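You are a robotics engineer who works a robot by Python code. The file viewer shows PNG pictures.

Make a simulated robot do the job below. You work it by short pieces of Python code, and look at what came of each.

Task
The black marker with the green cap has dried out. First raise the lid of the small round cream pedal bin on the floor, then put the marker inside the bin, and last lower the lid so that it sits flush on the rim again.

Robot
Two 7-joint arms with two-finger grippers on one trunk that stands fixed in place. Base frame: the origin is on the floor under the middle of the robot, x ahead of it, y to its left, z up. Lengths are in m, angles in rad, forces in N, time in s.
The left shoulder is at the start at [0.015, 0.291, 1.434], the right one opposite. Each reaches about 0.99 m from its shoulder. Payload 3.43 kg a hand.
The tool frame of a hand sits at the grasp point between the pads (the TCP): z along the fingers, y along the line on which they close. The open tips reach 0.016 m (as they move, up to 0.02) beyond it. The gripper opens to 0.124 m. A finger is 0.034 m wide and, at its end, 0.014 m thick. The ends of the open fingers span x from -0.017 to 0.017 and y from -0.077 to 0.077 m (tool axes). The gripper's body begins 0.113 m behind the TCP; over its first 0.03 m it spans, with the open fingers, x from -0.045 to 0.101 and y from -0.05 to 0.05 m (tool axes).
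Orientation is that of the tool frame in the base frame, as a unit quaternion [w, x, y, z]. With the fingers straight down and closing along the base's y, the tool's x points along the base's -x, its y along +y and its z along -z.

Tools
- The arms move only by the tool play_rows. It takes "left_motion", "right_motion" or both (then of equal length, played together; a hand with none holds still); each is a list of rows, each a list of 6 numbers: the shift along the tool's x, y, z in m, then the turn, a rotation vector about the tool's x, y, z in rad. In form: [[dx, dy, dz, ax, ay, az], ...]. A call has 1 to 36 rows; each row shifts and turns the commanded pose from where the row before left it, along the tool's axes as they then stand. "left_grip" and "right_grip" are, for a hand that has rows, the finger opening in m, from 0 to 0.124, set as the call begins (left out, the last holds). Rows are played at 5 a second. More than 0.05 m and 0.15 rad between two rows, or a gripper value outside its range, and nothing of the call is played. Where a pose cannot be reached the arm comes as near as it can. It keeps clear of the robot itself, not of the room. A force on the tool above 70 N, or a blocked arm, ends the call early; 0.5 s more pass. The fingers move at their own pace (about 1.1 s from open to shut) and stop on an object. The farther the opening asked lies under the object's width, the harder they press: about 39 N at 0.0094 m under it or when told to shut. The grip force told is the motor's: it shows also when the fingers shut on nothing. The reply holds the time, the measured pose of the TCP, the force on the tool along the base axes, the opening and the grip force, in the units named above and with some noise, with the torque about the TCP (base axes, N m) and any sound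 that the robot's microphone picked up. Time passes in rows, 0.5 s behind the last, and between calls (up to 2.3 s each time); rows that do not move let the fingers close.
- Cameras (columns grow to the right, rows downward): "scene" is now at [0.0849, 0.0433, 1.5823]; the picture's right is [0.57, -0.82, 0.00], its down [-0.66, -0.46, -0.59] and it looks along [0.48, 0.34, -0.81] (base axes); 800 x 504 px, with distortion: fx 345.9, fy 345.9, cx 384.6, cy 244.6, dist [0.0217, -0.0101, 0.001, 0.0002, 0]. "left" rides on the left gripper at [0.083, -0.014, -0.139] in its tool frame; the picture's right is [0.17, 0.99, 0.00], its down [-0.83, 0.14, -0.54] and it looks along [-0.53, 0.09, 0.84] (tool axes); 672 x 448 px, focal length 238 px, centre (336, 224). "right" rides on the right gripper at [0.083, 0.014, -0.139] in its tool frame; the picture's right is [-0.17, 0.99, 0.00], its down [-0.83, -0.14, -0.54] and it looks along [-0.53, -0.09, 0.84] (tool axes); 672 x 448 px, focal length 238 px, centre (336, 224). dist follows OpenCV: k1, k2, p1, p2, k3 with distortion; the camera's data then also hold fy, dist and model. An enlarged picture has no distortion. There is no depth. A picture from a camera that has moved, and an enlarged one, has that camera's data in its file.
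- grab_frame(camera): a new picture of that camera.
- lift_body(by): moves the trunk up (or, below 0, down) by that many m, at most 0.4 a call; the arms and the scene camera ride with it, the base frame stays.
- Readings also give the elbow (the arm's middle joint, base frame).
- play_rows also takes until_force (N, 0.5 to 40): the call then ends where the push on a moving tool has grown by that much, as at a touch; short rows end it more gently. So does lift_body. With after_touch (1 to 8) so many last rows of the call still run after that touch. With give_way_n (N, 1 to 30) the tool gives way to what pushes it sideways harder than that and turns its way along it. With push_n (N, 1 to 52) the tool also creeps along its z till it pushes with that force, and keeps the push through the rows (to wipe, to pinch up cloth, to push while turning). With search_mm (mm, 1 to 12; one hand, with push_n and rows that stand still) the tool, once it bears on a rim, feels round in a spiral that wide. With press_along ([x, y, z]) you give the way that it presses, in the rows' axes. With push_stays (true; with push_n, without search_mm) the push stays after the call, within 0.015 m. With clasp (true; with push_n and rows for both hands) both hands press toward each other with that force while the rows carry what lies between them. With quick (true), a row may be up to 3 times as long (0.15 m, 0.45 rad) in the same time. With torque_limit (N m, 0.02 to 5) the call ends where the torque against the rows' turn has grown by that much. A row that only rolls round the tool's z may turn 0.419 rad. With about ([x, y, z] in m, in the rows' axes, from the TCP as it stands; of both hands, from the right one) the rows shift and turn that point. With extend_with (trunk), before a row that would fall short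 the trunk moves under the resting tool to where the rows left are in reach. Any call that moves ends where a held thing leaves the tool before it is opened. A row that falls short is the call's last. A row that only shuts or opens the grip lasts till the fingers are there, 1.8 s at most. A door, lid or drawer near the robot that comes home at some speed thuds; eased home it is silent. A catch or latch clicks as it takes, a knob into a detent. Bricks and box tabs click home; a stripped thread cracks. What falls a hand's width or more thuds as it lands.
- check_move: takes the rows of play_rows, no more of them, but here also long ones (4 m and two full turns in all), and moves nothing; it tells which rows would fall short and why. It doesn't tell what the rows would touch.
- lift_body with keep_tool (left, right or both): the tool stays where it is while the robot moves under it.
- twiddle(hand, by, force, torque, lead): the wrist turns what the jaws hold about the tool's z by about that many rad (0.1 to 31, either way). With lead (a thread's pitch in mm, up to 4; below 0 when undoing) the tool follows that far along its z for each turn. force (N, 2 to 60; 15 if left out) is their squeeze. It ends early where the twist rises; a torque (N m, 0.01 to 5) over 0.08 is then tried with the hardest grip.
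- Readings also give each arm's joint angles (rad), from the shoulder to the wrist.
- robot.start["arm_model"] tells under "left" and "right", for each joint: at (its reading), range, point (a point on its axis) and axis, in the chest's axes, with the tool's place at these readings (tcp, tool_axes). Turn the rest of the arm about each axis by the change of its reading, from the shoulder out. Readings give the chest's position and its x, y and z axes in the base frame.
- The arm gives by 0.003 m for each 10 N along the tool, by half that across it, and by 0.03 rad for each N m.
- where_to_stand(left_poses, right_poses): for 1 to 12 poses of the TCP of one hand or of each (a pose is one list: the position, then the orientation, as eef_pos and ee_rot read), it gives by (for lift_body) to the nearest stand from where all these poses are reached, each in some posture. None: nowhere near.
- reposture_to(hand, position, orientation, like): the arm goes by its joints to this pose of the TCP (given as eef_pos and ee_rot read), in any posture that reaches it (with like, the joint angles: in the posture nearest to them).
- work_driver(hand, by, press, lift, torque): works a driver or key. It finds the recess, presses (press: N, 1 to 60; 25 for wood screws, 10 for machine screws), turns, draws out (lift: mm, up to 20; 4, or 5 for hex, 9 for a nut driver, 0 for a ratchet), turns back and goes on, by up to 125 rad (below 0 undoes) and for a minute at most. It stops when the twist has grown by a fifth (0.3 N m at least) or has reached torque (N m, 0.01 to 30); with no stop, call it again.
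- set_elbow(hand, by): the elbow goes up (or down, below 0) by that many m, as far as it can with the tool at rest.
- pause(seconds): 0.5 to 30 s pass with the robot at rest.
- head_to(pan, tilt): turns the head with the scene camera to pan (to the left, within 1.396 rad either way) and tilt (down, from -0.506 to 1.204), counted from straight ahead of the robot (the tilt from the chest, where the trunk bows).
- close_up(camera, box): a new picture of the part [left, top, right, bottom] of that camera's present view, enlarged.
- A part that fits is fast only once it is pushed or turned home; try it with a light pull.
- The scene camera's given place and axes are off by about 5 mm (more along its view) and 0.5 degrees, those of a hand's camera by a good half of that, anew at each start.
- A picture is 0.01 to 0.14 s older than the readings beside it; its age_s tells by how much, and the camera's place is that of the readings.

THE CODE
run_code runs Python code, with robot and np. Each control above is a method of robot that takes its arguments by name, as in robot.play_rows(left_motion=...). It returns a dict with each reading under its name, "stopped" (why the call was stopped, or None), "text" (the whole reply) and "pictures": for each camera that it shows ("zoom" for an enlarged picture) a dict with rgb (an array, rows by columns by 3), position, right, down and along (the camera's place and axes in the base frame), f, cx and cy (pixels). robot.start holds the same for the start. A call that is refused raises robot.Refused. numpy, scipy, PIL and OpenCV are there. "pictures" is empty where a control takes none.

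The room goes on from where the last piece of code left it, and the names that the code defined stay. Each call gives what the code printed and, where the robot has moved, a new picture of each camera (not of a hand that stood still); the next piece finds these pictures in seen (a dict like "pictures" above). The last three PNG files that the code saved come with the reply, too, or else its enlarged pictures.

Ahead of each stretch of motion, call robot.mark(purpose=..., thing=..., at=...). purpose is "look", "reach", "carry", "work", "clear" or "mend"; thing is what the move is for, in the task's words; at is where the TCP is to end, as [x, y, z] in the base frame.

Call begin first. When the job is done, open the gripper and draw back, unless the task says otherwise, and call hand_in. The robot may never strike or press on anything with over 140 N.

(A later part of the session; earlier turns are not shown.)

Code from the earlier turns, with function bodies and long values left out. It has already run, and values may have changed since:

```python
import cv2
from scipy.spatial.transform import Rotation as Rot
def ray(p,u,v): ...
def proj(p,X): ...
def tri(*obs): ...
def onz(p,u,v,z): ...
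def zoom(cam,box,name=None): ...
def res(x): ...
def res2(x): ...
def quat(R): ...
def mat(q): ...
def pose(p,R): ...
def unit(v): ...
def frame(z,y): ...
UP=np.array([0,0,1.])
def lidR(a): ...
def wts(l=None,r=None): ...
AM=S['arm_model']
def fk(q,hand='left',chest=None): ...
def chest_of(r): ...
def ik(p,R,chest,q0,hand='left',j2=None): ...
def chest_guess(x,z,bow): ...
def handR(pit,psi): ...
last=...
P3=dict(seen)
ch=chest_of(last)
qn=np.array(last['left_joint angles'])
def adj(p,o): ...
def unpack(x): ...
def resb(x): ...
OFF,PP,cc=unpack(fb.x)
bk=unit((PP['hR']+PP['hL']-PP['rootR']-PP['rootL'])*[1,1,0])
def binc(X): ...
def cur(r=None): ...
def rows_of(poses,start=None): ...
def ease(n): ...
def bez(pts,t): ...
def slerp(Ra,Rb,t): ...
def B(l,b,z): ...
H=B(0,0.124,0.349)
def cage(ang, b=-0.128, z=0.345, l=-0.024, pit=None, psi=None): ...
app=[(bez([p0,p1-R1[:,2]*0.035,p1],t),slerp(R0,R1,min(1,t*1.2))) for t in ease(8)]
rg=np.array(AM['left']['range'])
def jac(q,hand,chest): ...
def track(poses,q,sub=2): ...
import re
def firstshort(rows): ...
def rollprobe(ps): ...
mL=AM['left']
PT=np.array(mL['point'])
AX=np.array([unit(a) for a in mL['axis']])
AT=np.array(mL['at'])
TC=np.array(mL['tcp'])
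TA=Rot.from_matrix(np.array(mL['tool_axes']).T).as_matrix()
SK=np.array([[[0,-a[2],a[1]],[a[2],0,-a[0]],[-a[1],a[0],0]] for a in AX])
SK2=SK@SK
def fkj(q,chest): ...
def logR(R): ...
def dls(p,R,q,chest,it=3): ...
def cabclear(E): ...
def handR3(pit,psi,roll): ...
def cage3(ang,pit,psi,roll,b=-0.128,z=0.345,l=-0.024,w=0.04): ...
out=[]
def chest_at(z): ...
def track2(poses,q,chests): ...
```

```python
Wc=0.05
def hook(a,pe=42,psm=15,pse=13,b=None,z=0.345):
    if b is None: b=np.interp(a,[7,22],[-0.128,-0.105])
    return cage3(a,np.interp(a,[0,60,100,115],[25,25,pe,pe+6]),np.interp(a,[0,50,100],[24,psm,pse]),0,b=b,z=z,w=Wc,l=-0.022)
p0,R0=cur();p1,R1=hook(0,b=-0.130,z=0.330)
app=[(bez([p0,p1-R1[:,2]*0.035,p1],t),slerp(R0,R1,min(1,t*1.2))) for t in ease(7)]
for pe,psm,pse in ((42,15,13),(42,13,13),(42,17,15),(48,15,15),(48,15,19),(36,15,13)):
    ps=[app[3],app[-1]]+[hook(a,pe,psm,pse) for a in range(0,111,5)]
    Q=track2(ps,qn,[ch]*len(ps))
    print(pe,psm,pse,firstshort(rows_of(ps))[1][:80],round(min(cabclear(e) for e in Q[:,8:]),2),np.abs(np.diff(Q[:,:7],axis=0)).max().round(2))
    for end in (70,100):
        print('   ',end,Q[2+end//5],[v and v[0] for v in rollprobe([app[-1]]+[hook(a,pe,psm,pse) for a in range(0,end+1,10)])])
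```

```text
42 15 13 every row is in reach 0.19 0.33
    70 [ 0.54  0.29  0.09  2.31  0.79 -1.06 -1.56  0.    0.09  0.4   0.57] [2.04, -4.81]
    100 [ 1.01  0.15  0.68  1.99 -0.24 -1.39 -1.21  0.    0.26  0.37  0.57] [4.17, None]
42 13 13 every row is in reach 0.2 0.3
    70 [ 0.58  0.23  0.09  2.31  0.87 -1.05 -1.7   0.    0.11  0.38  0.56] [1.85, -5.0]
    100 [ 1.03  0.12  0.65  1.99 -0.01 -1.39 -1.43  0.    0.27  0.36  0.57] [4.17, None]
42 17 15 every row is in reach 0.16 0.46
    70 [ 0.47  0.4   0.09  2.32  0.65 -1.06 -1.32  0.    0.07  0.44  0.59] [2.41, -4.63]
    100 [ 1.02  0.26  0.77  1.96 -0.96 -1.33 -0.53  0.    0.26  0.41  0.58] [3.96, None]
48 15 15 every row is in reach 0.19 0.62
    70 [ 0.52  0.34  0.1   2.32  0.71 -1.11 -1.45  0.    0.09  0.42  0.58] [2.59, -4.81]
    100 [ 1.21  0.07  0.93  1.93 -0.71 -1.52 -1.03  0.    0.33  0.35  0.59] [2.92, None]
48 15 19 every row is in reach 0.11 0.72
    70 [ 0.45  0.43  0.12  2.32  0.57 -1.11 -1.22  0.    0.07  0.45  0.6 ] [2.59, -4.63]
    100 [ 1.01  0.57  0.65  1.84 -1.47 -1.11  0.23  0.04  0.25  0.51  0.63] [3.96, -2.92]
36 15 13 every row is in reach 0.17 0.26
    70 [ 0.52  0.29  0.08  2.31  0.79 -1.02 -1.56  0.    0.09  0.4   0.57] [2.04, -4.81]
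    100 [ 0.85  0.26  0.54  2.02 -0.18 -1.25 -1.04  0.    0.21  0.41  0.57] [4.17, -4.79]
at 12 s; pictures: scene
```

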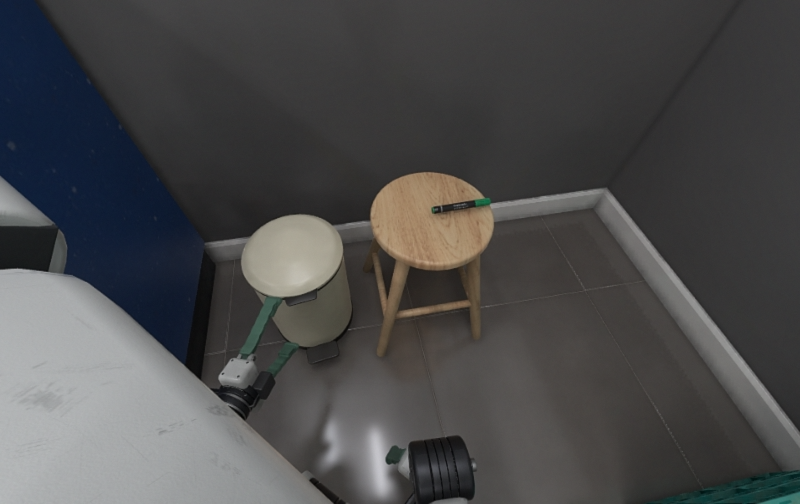

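```python
def L(v): return [round(float(a),4) for a in v]
def brief(r):
    print('\n'.join(l for l in r['text'].split('\n') if not l.startswith(('right_','head','chest axes','trunk'))))
    print('stopped',r['stopped'],'elbow-cabinet',round(cabclear(np.array(r['left_elbow'])),3))
def play(poses,purpose,thing,**kw):
    global last,ch,qn
    robot.mark(purpose=purpose,thing=thing,at=L(poses[-1][0]))
    r=robot.play_rows(left_motion=rows_of(poses),**kw);last=r;ch=chest_of(r);qn=np.array(r['left_joint angles']);brief(r)
    print('err',(cur()[0]-poses[-1][0]).round(4),logR(cur()[1]@poses[-1][1].T).round(3))
    return r
np.set_printoptions(precision=4)
LID='lid of the cream pedal bin'
r=play(app,'reach',LID,left_grip=Wc)
E1=zoom('left',[230,110,440,250],'e1.png');E2=zoom('scene',[225,250,375,345],'e2.png')
```

```text
clock: 13.5
left_eef_pos: [0.4653, 0.4147, 0.3615]
left_ee_rot: [0.335, 0.373, 0.745, 0.441]
left_ft_force: [0.4, -0.7, -0.2]
left_wrist_torque: [0.01, -0.03, 0.01]
left_width: 0.0492
left_grip_force: 0.0
left_joint angles: [0.161, 0.169, -0.216, 1.848, 0.665, -0.108, -1.131]
left_elbow: [-0.0383, 0.3476, 0.6086]
left joints allow a turn about the tool's z of: [2.094, -2.094]
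chest position: [0.145, 0.0001, 0.9485]
stopped None elbow-cabinet 0.342
err [-0.0001  0.     -0.0009] [ 0.001  0.002 -0.001]
at 14 s; pictures: scene, left, e1.png, e2.png
```

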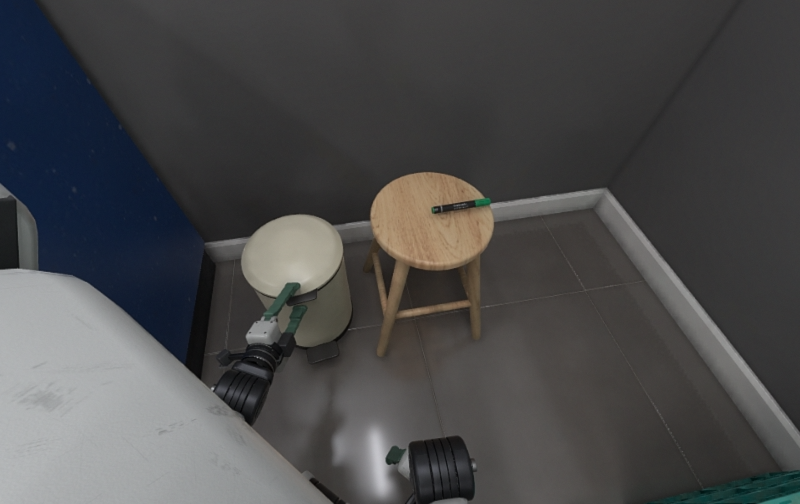

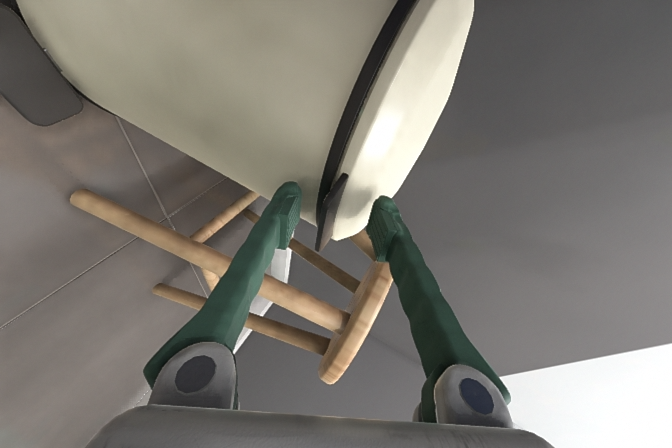

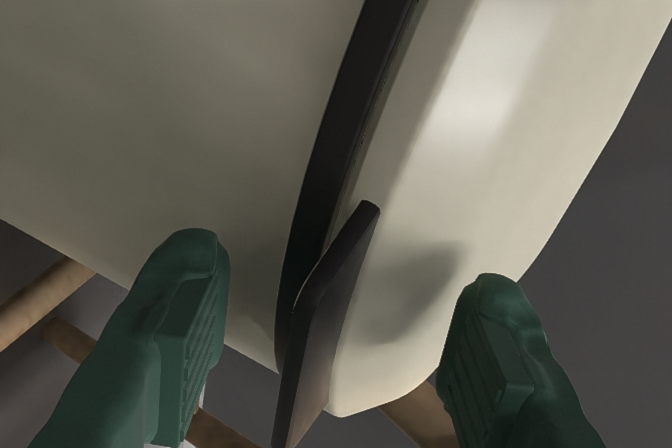

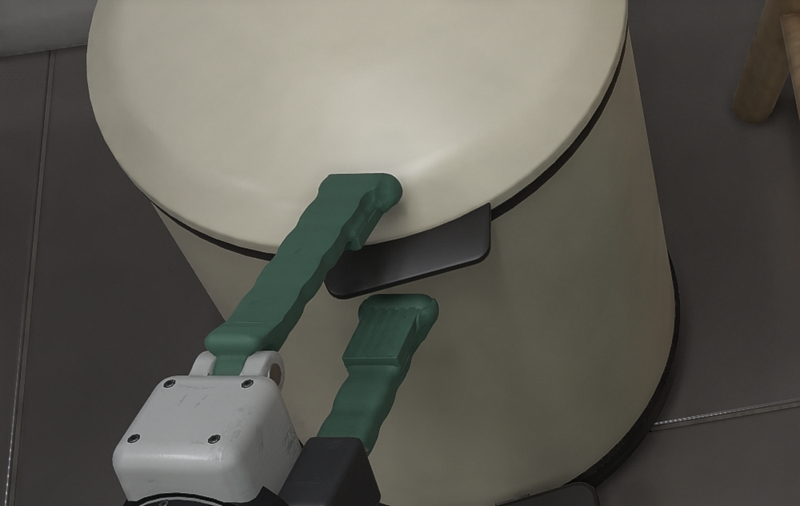

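```python
sc_=lambda p:adj(p,OFF[0]);lf_=lambda p:adj(p,OFF[1])
p,R=cur()
def tool(X): p,R=cur();return R.T@(np.array(X)-p)
X,e=tri((sc_(E2),371,296),(lf_(E1),203,229));print('lower tip',binc(X),tool(X),e)
X,e=tri((sc_(E2),343,358),(lf_(E1),194,309));print('lower pad heel near',binc(X),tool(X),e)
X,e=tri((sc_(E2),396,360),(lf_(E1),180,444));print('lower pad heel far',binc(X),tool(X),e)
X,e=tri((sc_(E2),331,175),(lf_(E1),512,279));print('upper tip outer',binc(X),tool(X),e)
print(proj(lf_(E1),PP['rootL']),proj(sc_(E2),PP['rootR']))
for k in ([0.014,-0.025,0.019],[-0.014,-0.025,0.019]):
    K=p+R@k;print(binc(K),proj(lf_(E1),K),proj(sc_(E2),K))
```

```text
lower tip [-0.0217 -0.1307  0.32  ] [ 0.0148 -0.0335  0.0222] [0.0011, 0.0011]
lower pad heel near [-0.0364 -0.1618  0.3362] [ 0.0141 -0.032  -0.0158] [0.002, 0.002]
lower pad heel far [-0.0138 -0.1743  0.343 ] [-0.0124 -0.0311 -0.0196] [0.0006, 0.0006]
upper tip outer [-0.0218 -0.1033  0.3828] [0.0144 0.035  0.0205] [0.0001, 0.0001]
[382.0856 208.3289] [490.0018 202.9195]
[-0.0222 -0.1301  0.3291] [244.3263 241.7638] [366.7094 287.838 ]
[ 0.0034 -0.1404  0.3339] [232.3397 350.9718] [426.7315 287.6008]
at 14 s; pictures: none, as the robot has not moved
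```

```python
def hook(a,pe=42,psm=15,pse=13,b=None,z=0.340):
    if b is None: b=np.interp(a,[8,24],[-0.127,-0.104])
    return cage3(a,np.interp(a,[0,60,100,115],[25,25,pe,pe+6]),np.interp(a,[0,50,100],[24,psm,pse]),0,b=b,z=z,w=Wc,l=-0.022)
A_=[-1.2,0.3,2.3,5,8,11.5,15.5,20,24.5,29,33.5,38,42,45.5,48.5,50]
r=play([hook(a) for a in A_],'work',LID)
F1=zoom('left',[230,110,440,250],'f1.png');F2=zoom('scene',[170,140,430,305],'f2.png')
```

```text
clock: 17.0
left_eef_pos: [0.5299, 0.4937, 0.5478]
left_ee_rot: [0.276, 0.336, 0.771, 0.465]
left_ft_force: [-1.1, -0.3, -0.1]
left_wrist_torque: [-0.02, 0.03, 0.03]
left_width: 0.0492
left_grip_force: 0.5
left_joint angles: [0.344, 0.15, -0.045, 2.328, 0.831, -0.717, -1.597]
left_elbow: [0.0212, 0.3471, 0.577]
left joints allow a turn about the tool's z of: [1.396, -4.538]
chest position: [0.1451, -0.0, 0.9485]
stopped None elbow-cabinet 0.307
err [-0.0003  0.0008 -0.002 ] [-0.008  0.004 -0.   ]
at 17 s; pictures: scene, left, f1.png, f2.png
```

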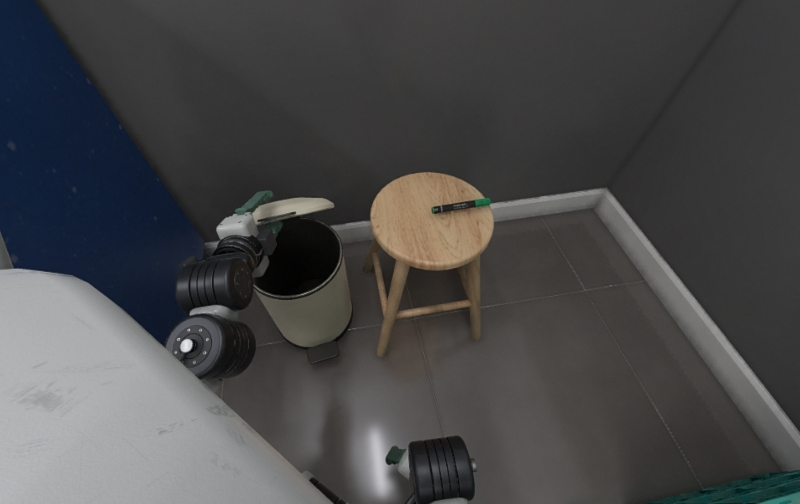

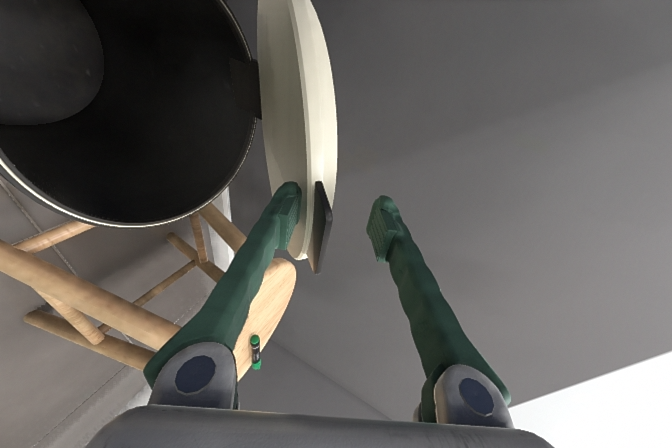

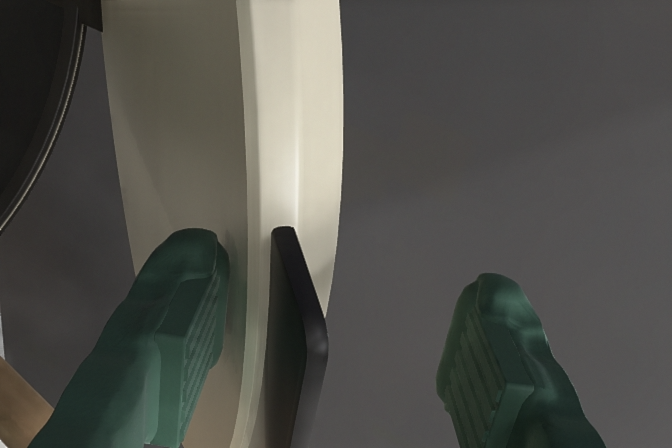

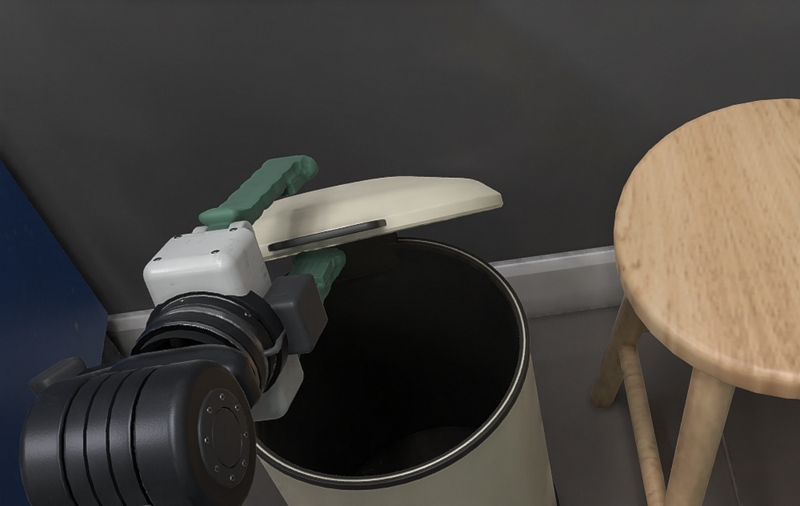

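```python
G1=zoom('left',[0,0,345,230],'g1.png');G2=zoom('left',[190,40,320,140],'g2.png');G3=zoom('scene',[245,185,378,269],'g3.png')
X,e=tri((sc_(F2),270,245),(lf_(F1),293,228));print('rootL',binc(X),e, 'r from H',np.linalg.norm((binc(X)-binc(H))[1:]),np.linalg.norm((binc(PP['rootL'])-binc(H))[1:]))
def lidang(X,X0):
    a=(binc(X)-binc(H))[1:];b=(binc(X0)-binc(H))[1:]
    return np.degrees(np.arctan2(a[1],-a[0])-np.arctan2(b[1],-b[0]))
print(lidang(X,PP['rootL']))
for pe,psm,pse in ((42,15,13),(42,15,16),(48,15,13),(48,15,15),(55,15,14),(55,15,16),(55,15,18)):
    ps=[hook(a,pe,psm,pse) for a in range(55,111,5)]
    Q=track2(ps,qn,[ch]*len(ps))
    print(pe,psm,pse,firstshort(rows_of(ps))[1][:80],round(min(cabclear(e) for e in Q[:,8:]),2),np.abs(np.diff(Q[:,:7],axis=0)).max().round(2))
    for end in (80,100):
        print('   ',end,Q[(end-55)//5].round(2),[v and v[0] for v in rollprobe([hook(a,pe,psm,pse) for a in range(55,end+1,5)])])
```

```text
rootL [-0.0376 -0.0356  0.5309] [0.0003, 0.0003] r from H 0.24201109416830674 0.2430572717131959
47.62137357328155
42 15 13 every row is in reach 0.19 0.34
    80 [ 0.61  0.33  0.25  2.26  0.42 -1.23 -1.27  0.    0.12  0.42  0.57] [4.33, -5.0]
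    100 [ 1.01  0.13  0.67  2.01 -0.2  -1.39 -1.24  0.    0.26  0.36  0.57] [4.04, None]
42 15 16 every row is in reach 0.17 0.48
    80 [ 0.54  0.41  0.33  2.26  0.06 -1.21 -0.88  0.    0.1   0.45  0.59] [4.0, -4.67]
    100 [ 1.06  0.17  0.85  1.97 -0.96 -1.35 -0.65  0.    0.28  0.38  0.58] [4.04, None]
48 15 13 every row is in reach 0.2 0.4
    80 [ 0.68  0.22  0.37  2.25  0.23 -1.3  -1.26  0.    0.14  0.39  0.56] [4.5, None]
    100 [ 1.1   0.12  0.69  1.97 -0.08 -1.52 -1.4   0.    0.3   0.36  0.58] [2.88, None]
48 15 15 every row is in reach 0.19 0.62
    80 [ 0.67  0.22  0.49  2.25 -0.19 -1.28 -0.92  0.    0.14  0.39  0.56] [4.0, -4.83]
    100 [ 1.21  0.06  0.93  1.95 -0.68 -1.53 -1.07  0.    0.33  0.34  0.59] [2.69, None]
55 15 14 every row is in reach 0.22 0.42
    80 [ 0.81  0.05  0.58  2.24 -0.07 -1.38 -1.27  0.    0.19  0.33  0.55] [4.33, None]
    100 [ 1.21  0.12  0.77  1.9  -0.14 -1.66 -1.42  0.    0.33  0.36  0.6 ] [2.5, None]
55 15 16 every row is in reach 0.2 0.64
    80 [ 0.91 -0.03  0.8   2.24 -0.62 -1.37 -0.96  0.    0.22  0.3   0.55] [4.33, -3.67]
    100 [ 1.36  0.05  1.03  1.87 -0.73 -1.68 -1.13  0.    0.38  0.34  0.62] [2.5, None]
55 15 18 every row is in reach 0.19 0.99
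    80 [ 0.99  0.02  0.93  2.21 -1.25 -1.35 -0.45  0.01  0.25  0.32  0.56] [4.17, -3.67]
    100 [ 1.58  0.02  1.33  1.8  -1.38 -1.77 -0.84  0.    0.44  0.33  0.67] [2.31, None]
at 17 s; pictures: scene, g1.png, g2.png, g3.png
```

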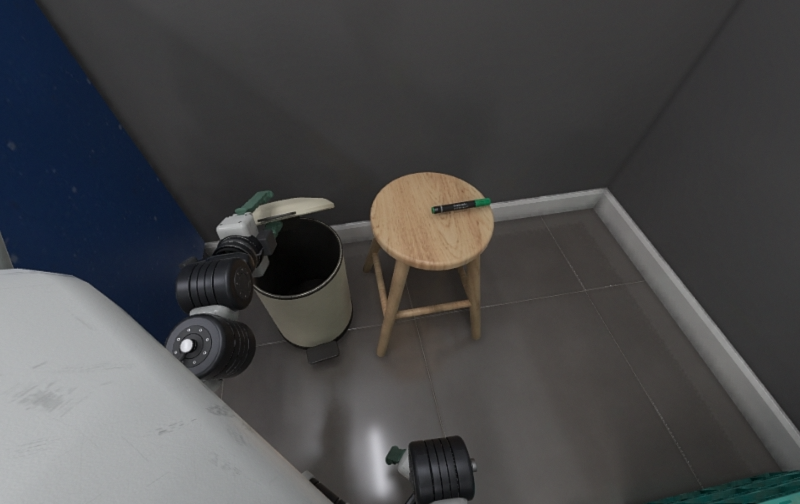

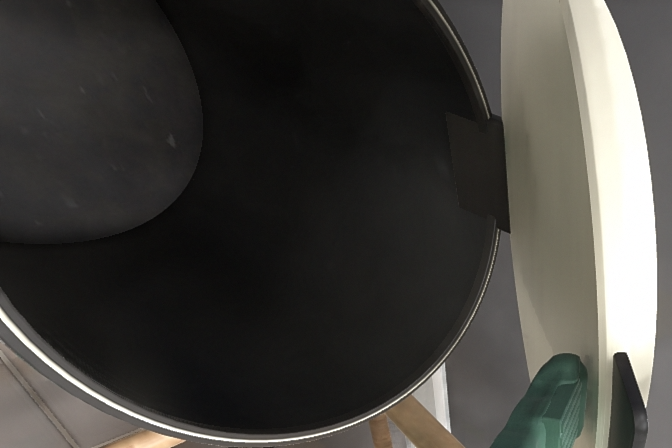

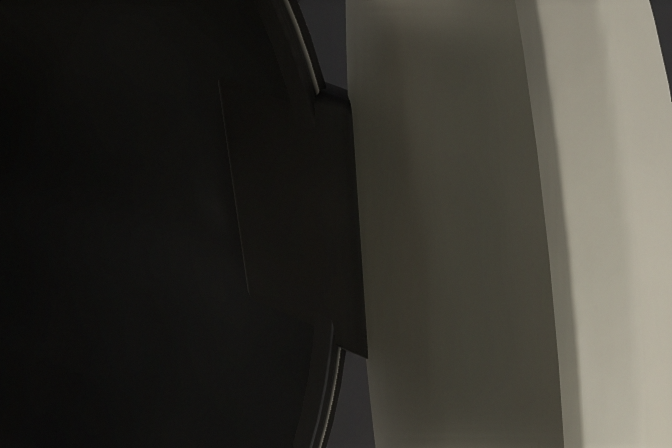

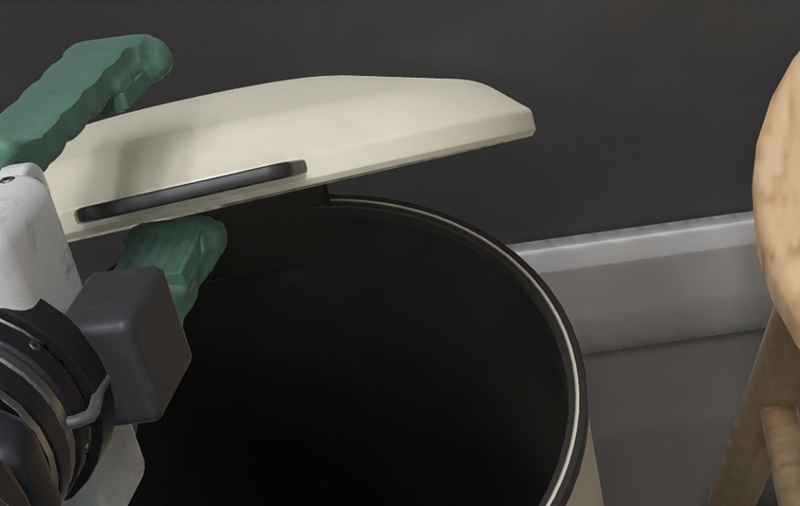

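```python
def hook(a,pe=48,psm=15,pse=12.5,b=None,z=0.340):
    if b is None: b=np.interp(a,[8,24,50,85,110],[-0.127,-0.104,-0.104,-0.084,-0.079])
    return cage3(a,np.interp(a,[0,58,100,115],[25,25,pe,pe+9]),np.interp(a,[0,50,100],[24,psm,pse]),0,b=b,z=z,w=Wc,l=-0.022)
A_=[51.5,54.5,58.5,63,67.5,71.5,75.5,79,81.5,83]
ps=[hook(a) for a in A_]
print(firstshort(rows_of(ps)),track2(ps,qn,[ch]*len(ps))[-1].round(2))
r=play(ps,'work',LID)
F1=zoom('left',[230,110,440,290],'f1.png');F2=zoom('scene',[170,120,430,285],'f2.png')
```

```text
(None, 'every row is in reach') [ 0.73  0.18  0.47  2.18  0.02 -1.3  -1.16  0.    0.16  0.37  0.56]
clock: 19.5
left_eef_pos: [0.6084, 0.5931, 0.5918]
left_ee_rot: [0.239, 0.337, 0.83, 0.375]
left_ft_force: [0.2, 0.1, -0.4]
left_wrist_torque: [0.04, 0.03, 0.0]
left_width: 0.0492
left_grip_force: 0.1
left_joint angles: [0.73, 0.175, 0.454, 2.187, 0.075, -1.299, -1.213]
left_elbow: [0.1632, 0.3701, 0.5557]
left joints allow a turn about the tool's z of: [3.84, -1.047]
chest position: [0.1449, 0.0002, 0.9485]
stopped None elbow-cabinet 0.237
err [ 0.0001 -0.      0.0032] [ 0.003 -0.003 -0.002]
at 19 s; pictures: scene, left, f1.png, f2.png
```

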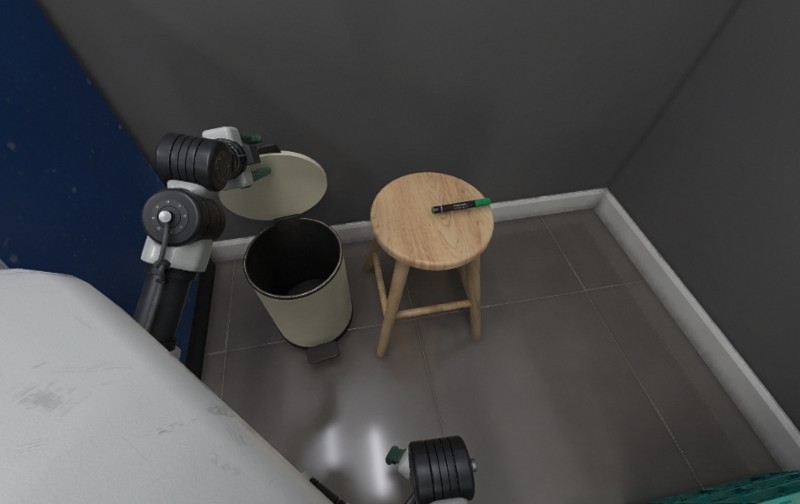

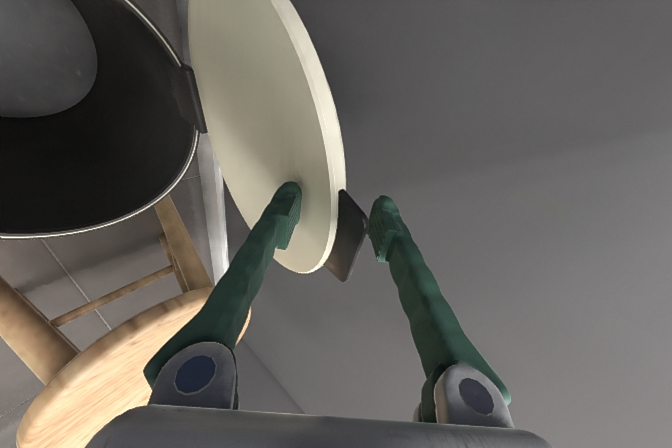

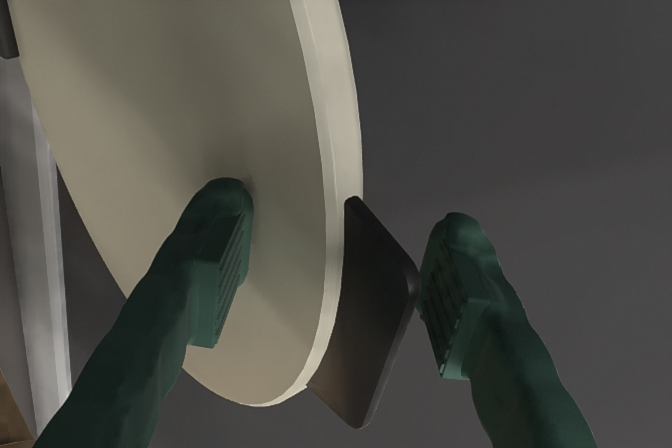

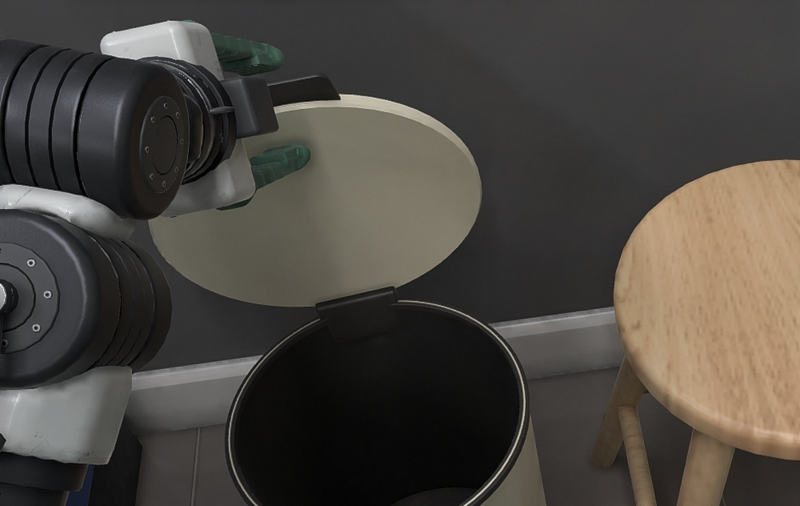

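```python
def lidpt(l,b,z,a): return H+lidR(np.radians(a))@(B(l,b,z)-H)
X,e=tri((sc_(F2),340,100),(lf_(F1),306,385));X0=B(0.0385,-0.119,0.3497)
print('rootR under',binc(X),e,np.linalg.norm((binc(X)-binc(H))[1:]),lidang(X,X0));th=lidang(X,X0)
for l in (-0.03,-0.01,0.01,0.03):
    Y=lidpt(l,-0.145,0.3537,th);print(l,tool(Y),proj(lf_(F1),Y))
print(proj(lf_(F1),lidpt(-0.0385,-0.119,0.3537,th)))
Xh,e=tri((sc_(F2),397,288),(lf_(seen['left']),207,131));print('hinge end',binc(Xh),e)
def tips(p,R,w=Wc):
    # fingertip cylinder centres (leading end)
    return [p+R@np.array([0.012,s*(w/2+0.007),0.014]) for s in(-1,1)]
def lid_on_lower(p,R,w=Wc):
    c=tips(p,R,w)[0];v=(binc(c)-binc(H))[1:]
    return np.degrees(np.arctan2(v[1],-v[0])+np.arcsin((0.007+0.005)/np.linalg.norm(v)))
print('model angle',lid_on_lower(*cur()))
for pe in (48,54):
  for a in (83,88,93,98,103,108):
    p,R=hook(a,pe=pe,b=-0.088);t=lid_on_lower(p,R)
    print(pe,a,round(t,1),[(R.T@(lidpt(-0.02,-0.145,0.3537,t+d)-p)).round(4) for d in(0,3)])
```

```text
rootR under [0.0372 0.085  0.5885] [0.0004, 0.0004] 0.24266013212562632 80.57809550871065
-0.03 [ 0.0128  0.016  -0.0209] [423.4658 292.9637]
-0.01 [-0.0067  0.016  -0.0163] [402.6994 345.9141]
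0.01 [-0.0261  0.016  -0.0116] [385.5198 389.7189]
0.03 [-0.0456  0.016  -0.007 ] [371.0716 426.5591]
[357.0548 200.6207]
hinge end [0.0357 0.1237 0.3509] [0.0001, 0.0001]
model angle 81.60567087401166
48 83 81.4 [array([ 0.0037,  0.0194, -0.0159]), array([ 0.006 ,  0.0293, -0.0062])]
48 88 86.5 [array([ 0.0042,  0.0209, -0.0142]), array([ 0.0066,  0.0304, -0.004 ])]
48 93 91.5 [array([ 0.0048,  0.0222, -0.0124]), array([ 0.0072,  0.0313, -0.0019])]
48 98 96.5 [array([ 0.0054,  0.0235, -0.0105]), array([0.0078, 0.0322, 0.0004])]
48 103 101.5 [array([ 0.0058,  0.0247, -0.0087]), array([0.0083, 0.0329, 0.0025])]
48 108 106.5 [array([ 0.0062,  0.0257, -0.0069]), array([0.0087, 0.0336, 0.0046])]
54 83 81.4 [array([ 0.003 ,  0.017 , -0.0185]), array([ 0.0052,  0.0276, -0.0094])]
54 88 86.4 [array([ 0.0035,  0.0181, -0.0175]), array([ 0.0056,  0.0283, -0.0081])]
54 93 91.4 [array([ 0.0039,  0.0191, -0.0163]), array([ 0.0061,  0.0291, -0.0067])]
54 98 96.5 [array([ 0.0043,  0.0201, -0.0152]), array([ 0.0065,  0.0298, -0.0052])]
54 103 101.5 [array([ 0.0047,  0.0212, -0.0138]), array([ 0.007 ,  0.0306, -0.0035])]
54 108 106.5 [array([ 0.0051,  0.0224, -0.0121]), array([ 0.0074,  0.0315, -0.0016])]
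at 19 s; pictures: none, as the robot has not moved
```

```python
def hook(a,pe=50,psm=15,pse=12.5,b=None,z=0.340):
    if b is None: b=np.interp(a,[8,24,50,83,110],[-0.127,-0.104,-0.104,-0.088,-0.087])
    return cage3(a,np.interp(a,[0,58,83,100,115],[25,25,38.7,pe,pe+10]),np.interp(a,[0,50,100],[24,psm,pse]),0,b=b,z=z,w=Wc,l=-0.022)
def cur(r=None):
    r=r or last
    P,T,_,_=fkj(np.array(r['left_joint angles']),chest_of(r))
    return (np.array(r['left_eef_pos'])+P)/2,mat(r['left_ee_rot'])
print(cur()[0],last['left_eef_pos'])
ps=[hook(a) for a in np.linspace(84,97,12)]
print(firstshort(rows_of(ps)),track2(ps,qn,[ch]*len(ps))[-1].round(2))
r=play(ps,'work',LID,until_force=2.0)
F1=zoom('left',[230,110,440,290],'f1.png');F2=zoom('scene',[170,120,430,285],'f2.png')
```

```text
[0.6086 0.5928 0.5912] [0.6084, 0.5931, 0.5918]
(None, 'every row is in reach') [ 1.05  0.11  0.68  1.99 -0.09 -1.5  -1.36  0.    0.28  0.35  0.57]
clock: 22.3
left_eef_pos: [0.6419, 0.639, 0.5936]
left_ee_rot: [0.21, 0.336, 0.865, 0.307]
left_ft_force: [0.1, -0.4, -0.5]
left_wrist_torque: [0.01, 0.03, 0.06]
left_width: 0.0492
left_grip_force: 0.5
left_joint angles: [1.038, 0.113, 0.667, 1.99, -0.084, -1.491, -1.351]
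left_elbow: [0.2765, 0.3563, 0.572]
left joints allow a turn about the tool's z of: [2.793, -5.585]
chest position: [0.145, -0.0001, 0.9485]
stopped None elbow-cabinet 0.266
err [-0.0011  0.0007 -0.0003] [0.007 0.001 0.003]
at 22 s; pictures: scene, left, f1.png, f2.png
```

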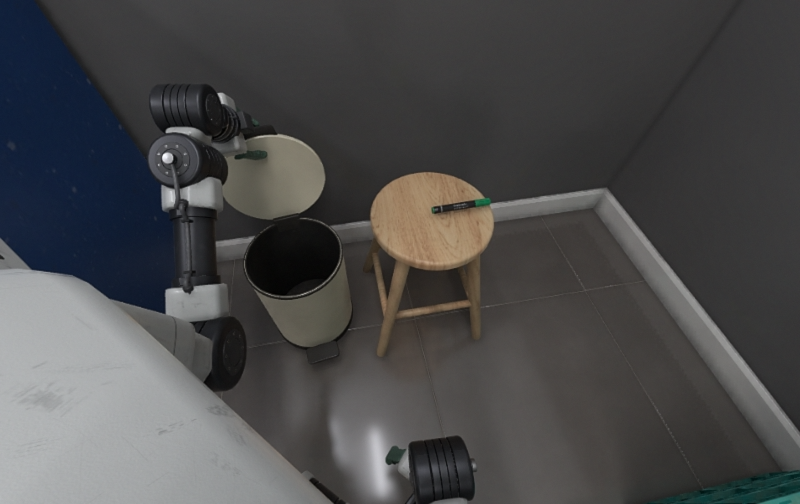

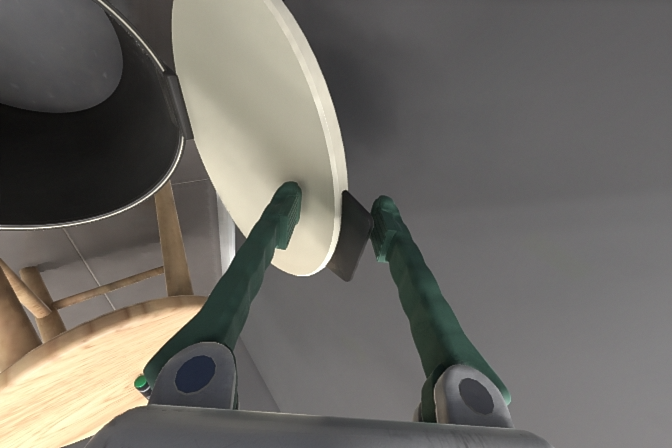

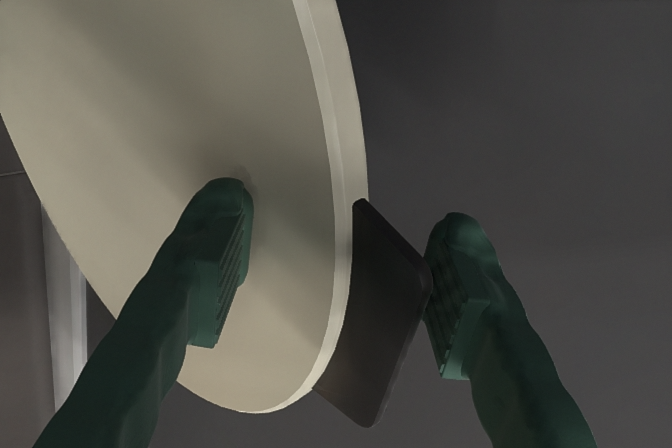

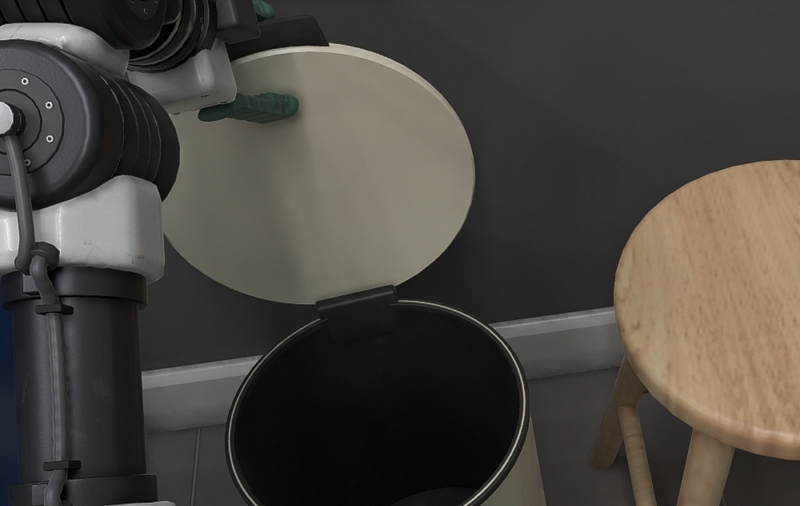

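```python
X,e=tri((sc_(F2),329,45),(lf_(F1),313,388))
print('rootR under',binc(X),e,np.linalg.norm((binc(X)-binc(H))[1:]),lidang(X,X0),'on lower',lid_on_lower(*cur())-1.0)
for uv in ((226,437),(529,405)): print(binc(onz(sc_(F2),*uv,0.343)))
G1=zoom('left',[240,150,352,225],'g1.png');G2=zoom('scene',[225,190,358,274],'g2.png');G3=zoom('scene',[245,290,378,374],'g3.png')
def gray(p): return cv2.cvtColor(p['rgb'],cv2.COLOR_RGB2GRAY).astype(np.float32)
print(cv2.phaseCorrelate(gray(P3['scene'])[310:370,300:360],gray(seen['scene'])[310:370,300:360]))
```

```text
rootR under [0.0377 0.1451 0.5908] [0.0, 0.0] 0.24271692136641362 94.81679879733328 on lower 94.48963177201566
[-0.1225  0.0125  0.343 ]
[ 0.1193 -0.0297  0.343 ]
((-0.004341264319879912, -0.0005488656449728069), 1.0105492945512136)
at 22 s; pictures: g1.png, g2.png, g3.png
```

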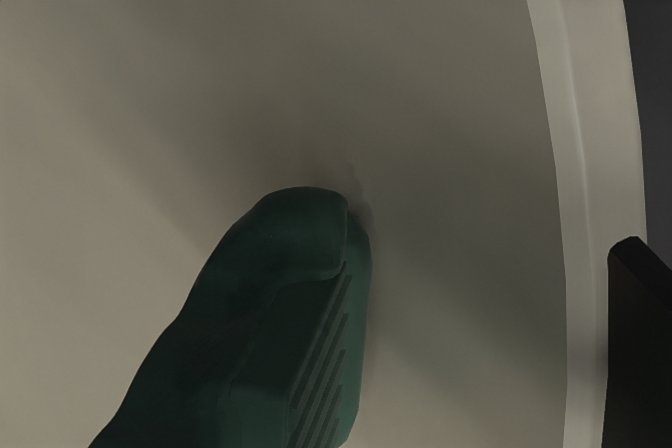

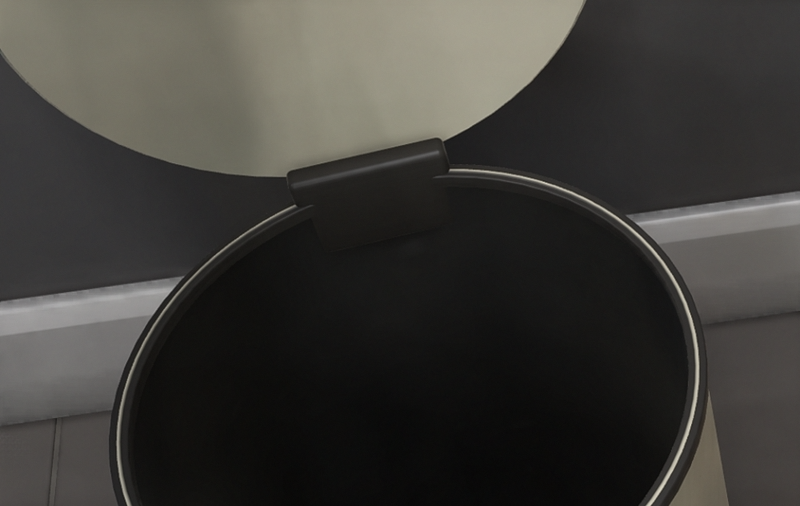

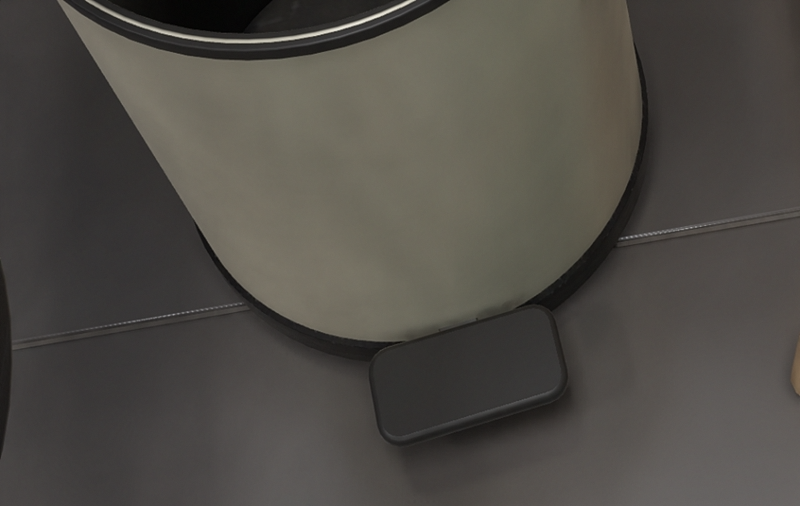

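```python
pL,RL=cur();qL=qn.copy()
rad=lidR(np.radians(95))@(-bk);nrm=lidR(np.radians(95))@UP
wd=unit(rad*np.cos(0.5)-nrm*np.sin(0.5))
r=play([(pL+wd*0.025*t,RL) for t in ease(3)],'clear',LID)
F1=zoom('left',[230,110,440,290],'f1.png');F2=zoom('scene',[170,120,430,285],'f2.png')
```

```text
clock: 23.2
left_eef_pos: [0.6366, 0.6315, 0.6147]
left_ee_rot: [0.21, 0.335, 0.865, 0.308]
left_ft_force: [0.3, -0.2, -0.6]
left_wrist_torque: [0.0, -0.01, 0.02]
left_width: 0.0492
left_grip_force: 0.0
left_joint angles: [1.051, 0.119, 0.66, 2.049, -0.087, -1.56, -1.346]
left_elbow: [0.2782, 0.3549, 0.5744]
left joints allow a turn about the tool's z of: [2.443, -5.236]
chest position: [0.145, 0.0001, 0.9485]
stopped None elbow-cabinet 0.267
err [ 0.0002  0.0007 -0.0006] [ 0.001 -0.001  0.002]
at 23 s; pictures: scene, left, f1.png, f2.png
```

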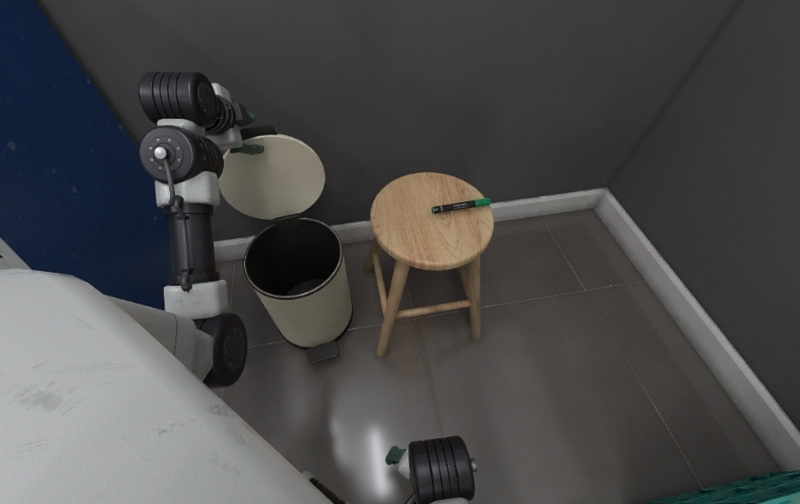

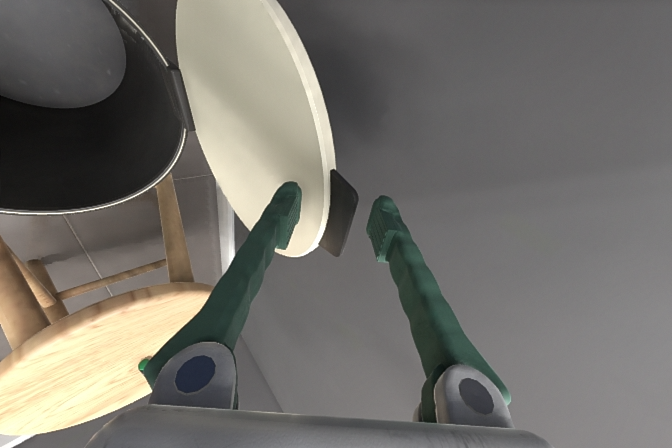

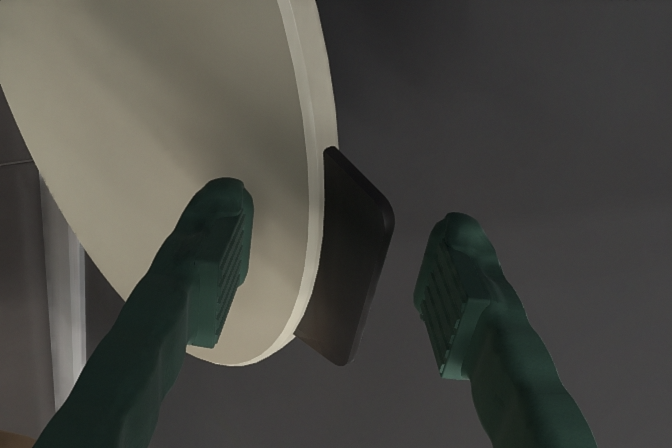

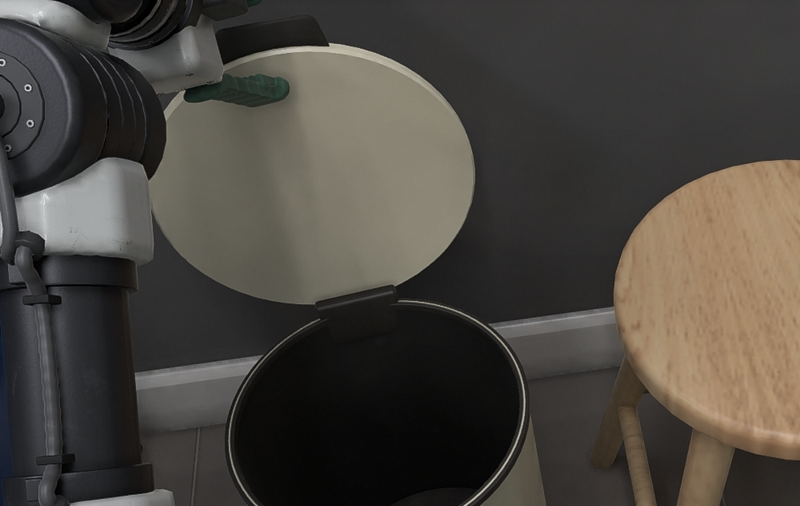

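```python
M=(PP['mend']+PP['mtip'])/2;md=unit((PP['mtip']-PP['mend'])*[1,1,0]);print(M,md)
def markR(tilt,md_=None):
    md_=md if md_ is None else md_
    a=np.radians(tilt);return frame(-UP*np.cos(a)+md_*np.sin(a),np.cross(UP,md_))
Rm=markR(13);pg=M+UP*0.015-md*0.004;ppre=pg-Rm[:,2]*0.05
p0,R0=cur()
qv,e=dls(p0+unit(-bk*0.8+UP*0.6)*0.06,R0,qn,ch,it=1);qv,e=ik(p0+unit(-bk*0.8+UP*0.6)*0.10,handR(38,14),ch,qn,j2=0.12);print(qv,e)
best=None
for j2 in (0.0,0.1,0.2):
    qp,e=ik(ppre,Rm,ch,np.array([1.8,0.1,-0.2,0.7,-1.0,-1.1,0.3]),j2=j2);print('pre',qp,e)
    qa,e=ik(ppre-Rm[:,2]*0.08,markR(22),ch,qp,j2=j2);print('above',qa,e)
    qs_=[bez([qn,qv,qa,qp],t) for t in ease(20)]
    ps=[fkj(q,ch)[:2] for q in qs_];ps=[(p,Rot.from_matrix(R).as_matrix()) for p,R in ps]
    Q=track2(ps+[(pg,Rm)],qn,[ch]*21)
    rw=np.array(rows_of(ps))
    print(firstshort(rows_of(ps+[(pg,Rm)])),np.linalg.norm(rw[:,:3],axis=1).max(),np.linalg.norm(rw[:,3:],axis=1).max(),np.abs(np.diff(Q[:,:7],axis=0)).max())
    if j2==0.1:
        best=ps
        for (p,R),q in zip(ps,Q): print(binc(p).round(3),R[:,2].round(2),q.round(2))
```

```text
[0.8494 0.214  0.4588] [ 0.7282 -0.6854  0.    ]
[ 0.86    0.1199  0.5474  2.3865 -0.1067 -1.5745 -1.1908] 1.1142563270282618e-06
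pre [ 1.7518  0.0007  0.2123  0.7693 -1.2713 -1.5671  0.3794] 1.8587060409443604e-06
above [ 1.631  -0.0161 -0.1711  1.2426  1.106  -1.9437 -1.6314] 2.148011815366609e-05
(None, 'every row is in reach') 0.05461768736761136 0.10219937568891886 0.15532031940100266
pre [ 1.8374  0.1    -0.0743  0.6502 -1.4174 -1.2915  0.6391] 1.9260108372634252e-06
above [ 1.6782  0.0223 -0.2754  1.1638  1.3419 -2.0071 -1.8009] 6.957277767765668e-05
(None, 'every row is in reach') 0.05644107734490563 0.09499118148630926 0.16836623363139958
[-0.014  0.134  0.616] [ 0.57  0.39 -0.72] [ 1.05  0.12  0.66  2.06 -0.09 -1.56 -1.34  0.    0.28  0.36  0.57]
[-0.014  0.131  0.619] [ 0.58  0.4  -0.71] [ 1.04  0.12  0.65  2.07 -0.09 -1.56 -1.34  0.    0.27  0.36  0.57]
[-0.011  0.125  0.622] [ 0.58  0.4  -0.71] [ 1.03  0.12  0.64  2.09 -0.08 -1.57 -1.32  0.    0.27  0.36  0.57]
[-0.003  0.119  0.624] [ 0.59  0.39 -0.71] [ 1.03  0.11  0.62  2.1  -0.08 -1.57 -1.31  0.    0.27  0.35  0.57]
[0.014 0.111 0.623] [ 0.59  0.36 -0.72] [ 1.03  0.1   0.59  2.1  -0.07 -1.59 -1.28  0.    0.27  0.35  0.57]
[0.04  0.104 0.618] [ 0.6   0.32 -0.74] [ 1.06  0.09  0.55  2.08 -0.07 -1.61 -1.26  0.    0.28  0.34  0.57]
[0.078 0.095 0.609] [ 0.59  0.25 -0.77] [ 1.1   0.07  0.5   2.02 -0.05 -1.63 -1.22  0.    0.3   0.33  0.58]
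[0.126 0.085 0.598] [ 0.57  0.17 -0.8 ] [ 1.16  0.06  0.44  1.94 -0.04 -1.66 -1.17  0.    0.32  0.33  0.59]
[0.18  0.073 0.587] [ 0.53  0.1  -0.84] [ 1.23  0.05  0.36  1.82 -0.02 -1.68 -1.1   0.    0.35  0.32  0.6 ]
[0.234 0.061 0.579] [ 0.48  0.04 -0.88] [ 1.31  0.05  0.26  1.67 -0.   -1.7  -1.02  0.    0.38  0.32  0.62]
[0.283 0.051 0.574] [ 0.41  0.02 -0.91] [ 1.41  0.06  0.16  1.51  0.02 -1.7  -0.94  0.    0.4   0.32  0.64]
[0.323 0.046 0.571] [ 0.36  0.04 -0.93] [ 1.5   0.07  0.04  1.35  0.04 -1.69 -0.86  0.    0.43  0.32  0.66]
[0.354 0.046 0.569] [ 0.32  0.08 -0.94] [ 1.59  0.07 -0.06  1.18  0.06 -1.65 -0.79  0.    0.46  0.32  0.69]
[0.38  0.044 0.564] [ 0.3   0.11 -0.95] [ 1.66  0.06 -0.12  1.04  0.08 -1.6  -0.75  0.    0.47  0.31  0.71]
[0.399 0.036 0.557] [ 0.3   0.11 -0.95] [ 1.7   0.03 -0.14  0.96  0.09 -1.56 -0.73  0.    0.48  0.3   0.72]
[0.411 0.017 0.546] [ 0.29  0.06 -0.95] [ 1.69 -0.   -0.11  0.94  0.08 -1.55 -0.74  0.    0.48  0.29  0.72]
[ 0.413 -0.01   0.535] [ 0.26 -0.01 -0.96] [ 1.65 -0.04 -0.04  0.99  0.07 -1.58 -0.76  0.    0.47  0.27  0.71]
[ 0.406 -0.037  0.528] [ 0.22 -0.09 -0.97] [ 1.61 -0.08  0.03  1.05  0.06 -1.64 -0.78  0.    0.46  0.26  0.69]
[ 0.398 -0.056  0.524] [ 0.18 -0.14 -0.97] [ 1.58 -0.1   0.08  1.09  0.05 -1.69 -0.8   0.    0.45  0.25  0.69]
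[ 0.394 -0.063  0.523] [ 0.16 -0.15 -0.97] [ 1.57 -0.11  0.1   1.11  0.05 -1.72 -0.81  0.    0.45  0.25  0.68]
pre [ 1.9392  0.1971 -0.5329  0.6237 -1.4439 -0.8704  0.8527] 3.2835528117239936e-06
above [ 2.0258  0.4702 -0.922   1.1104 -1.4661 -0.3974  1.2531] 0.00039225183292391347
(None, 'every row is in reach') 0.09763409726328941 0.1826569462505679 0.14609425002669163
at 23 s; pictures: scene
```

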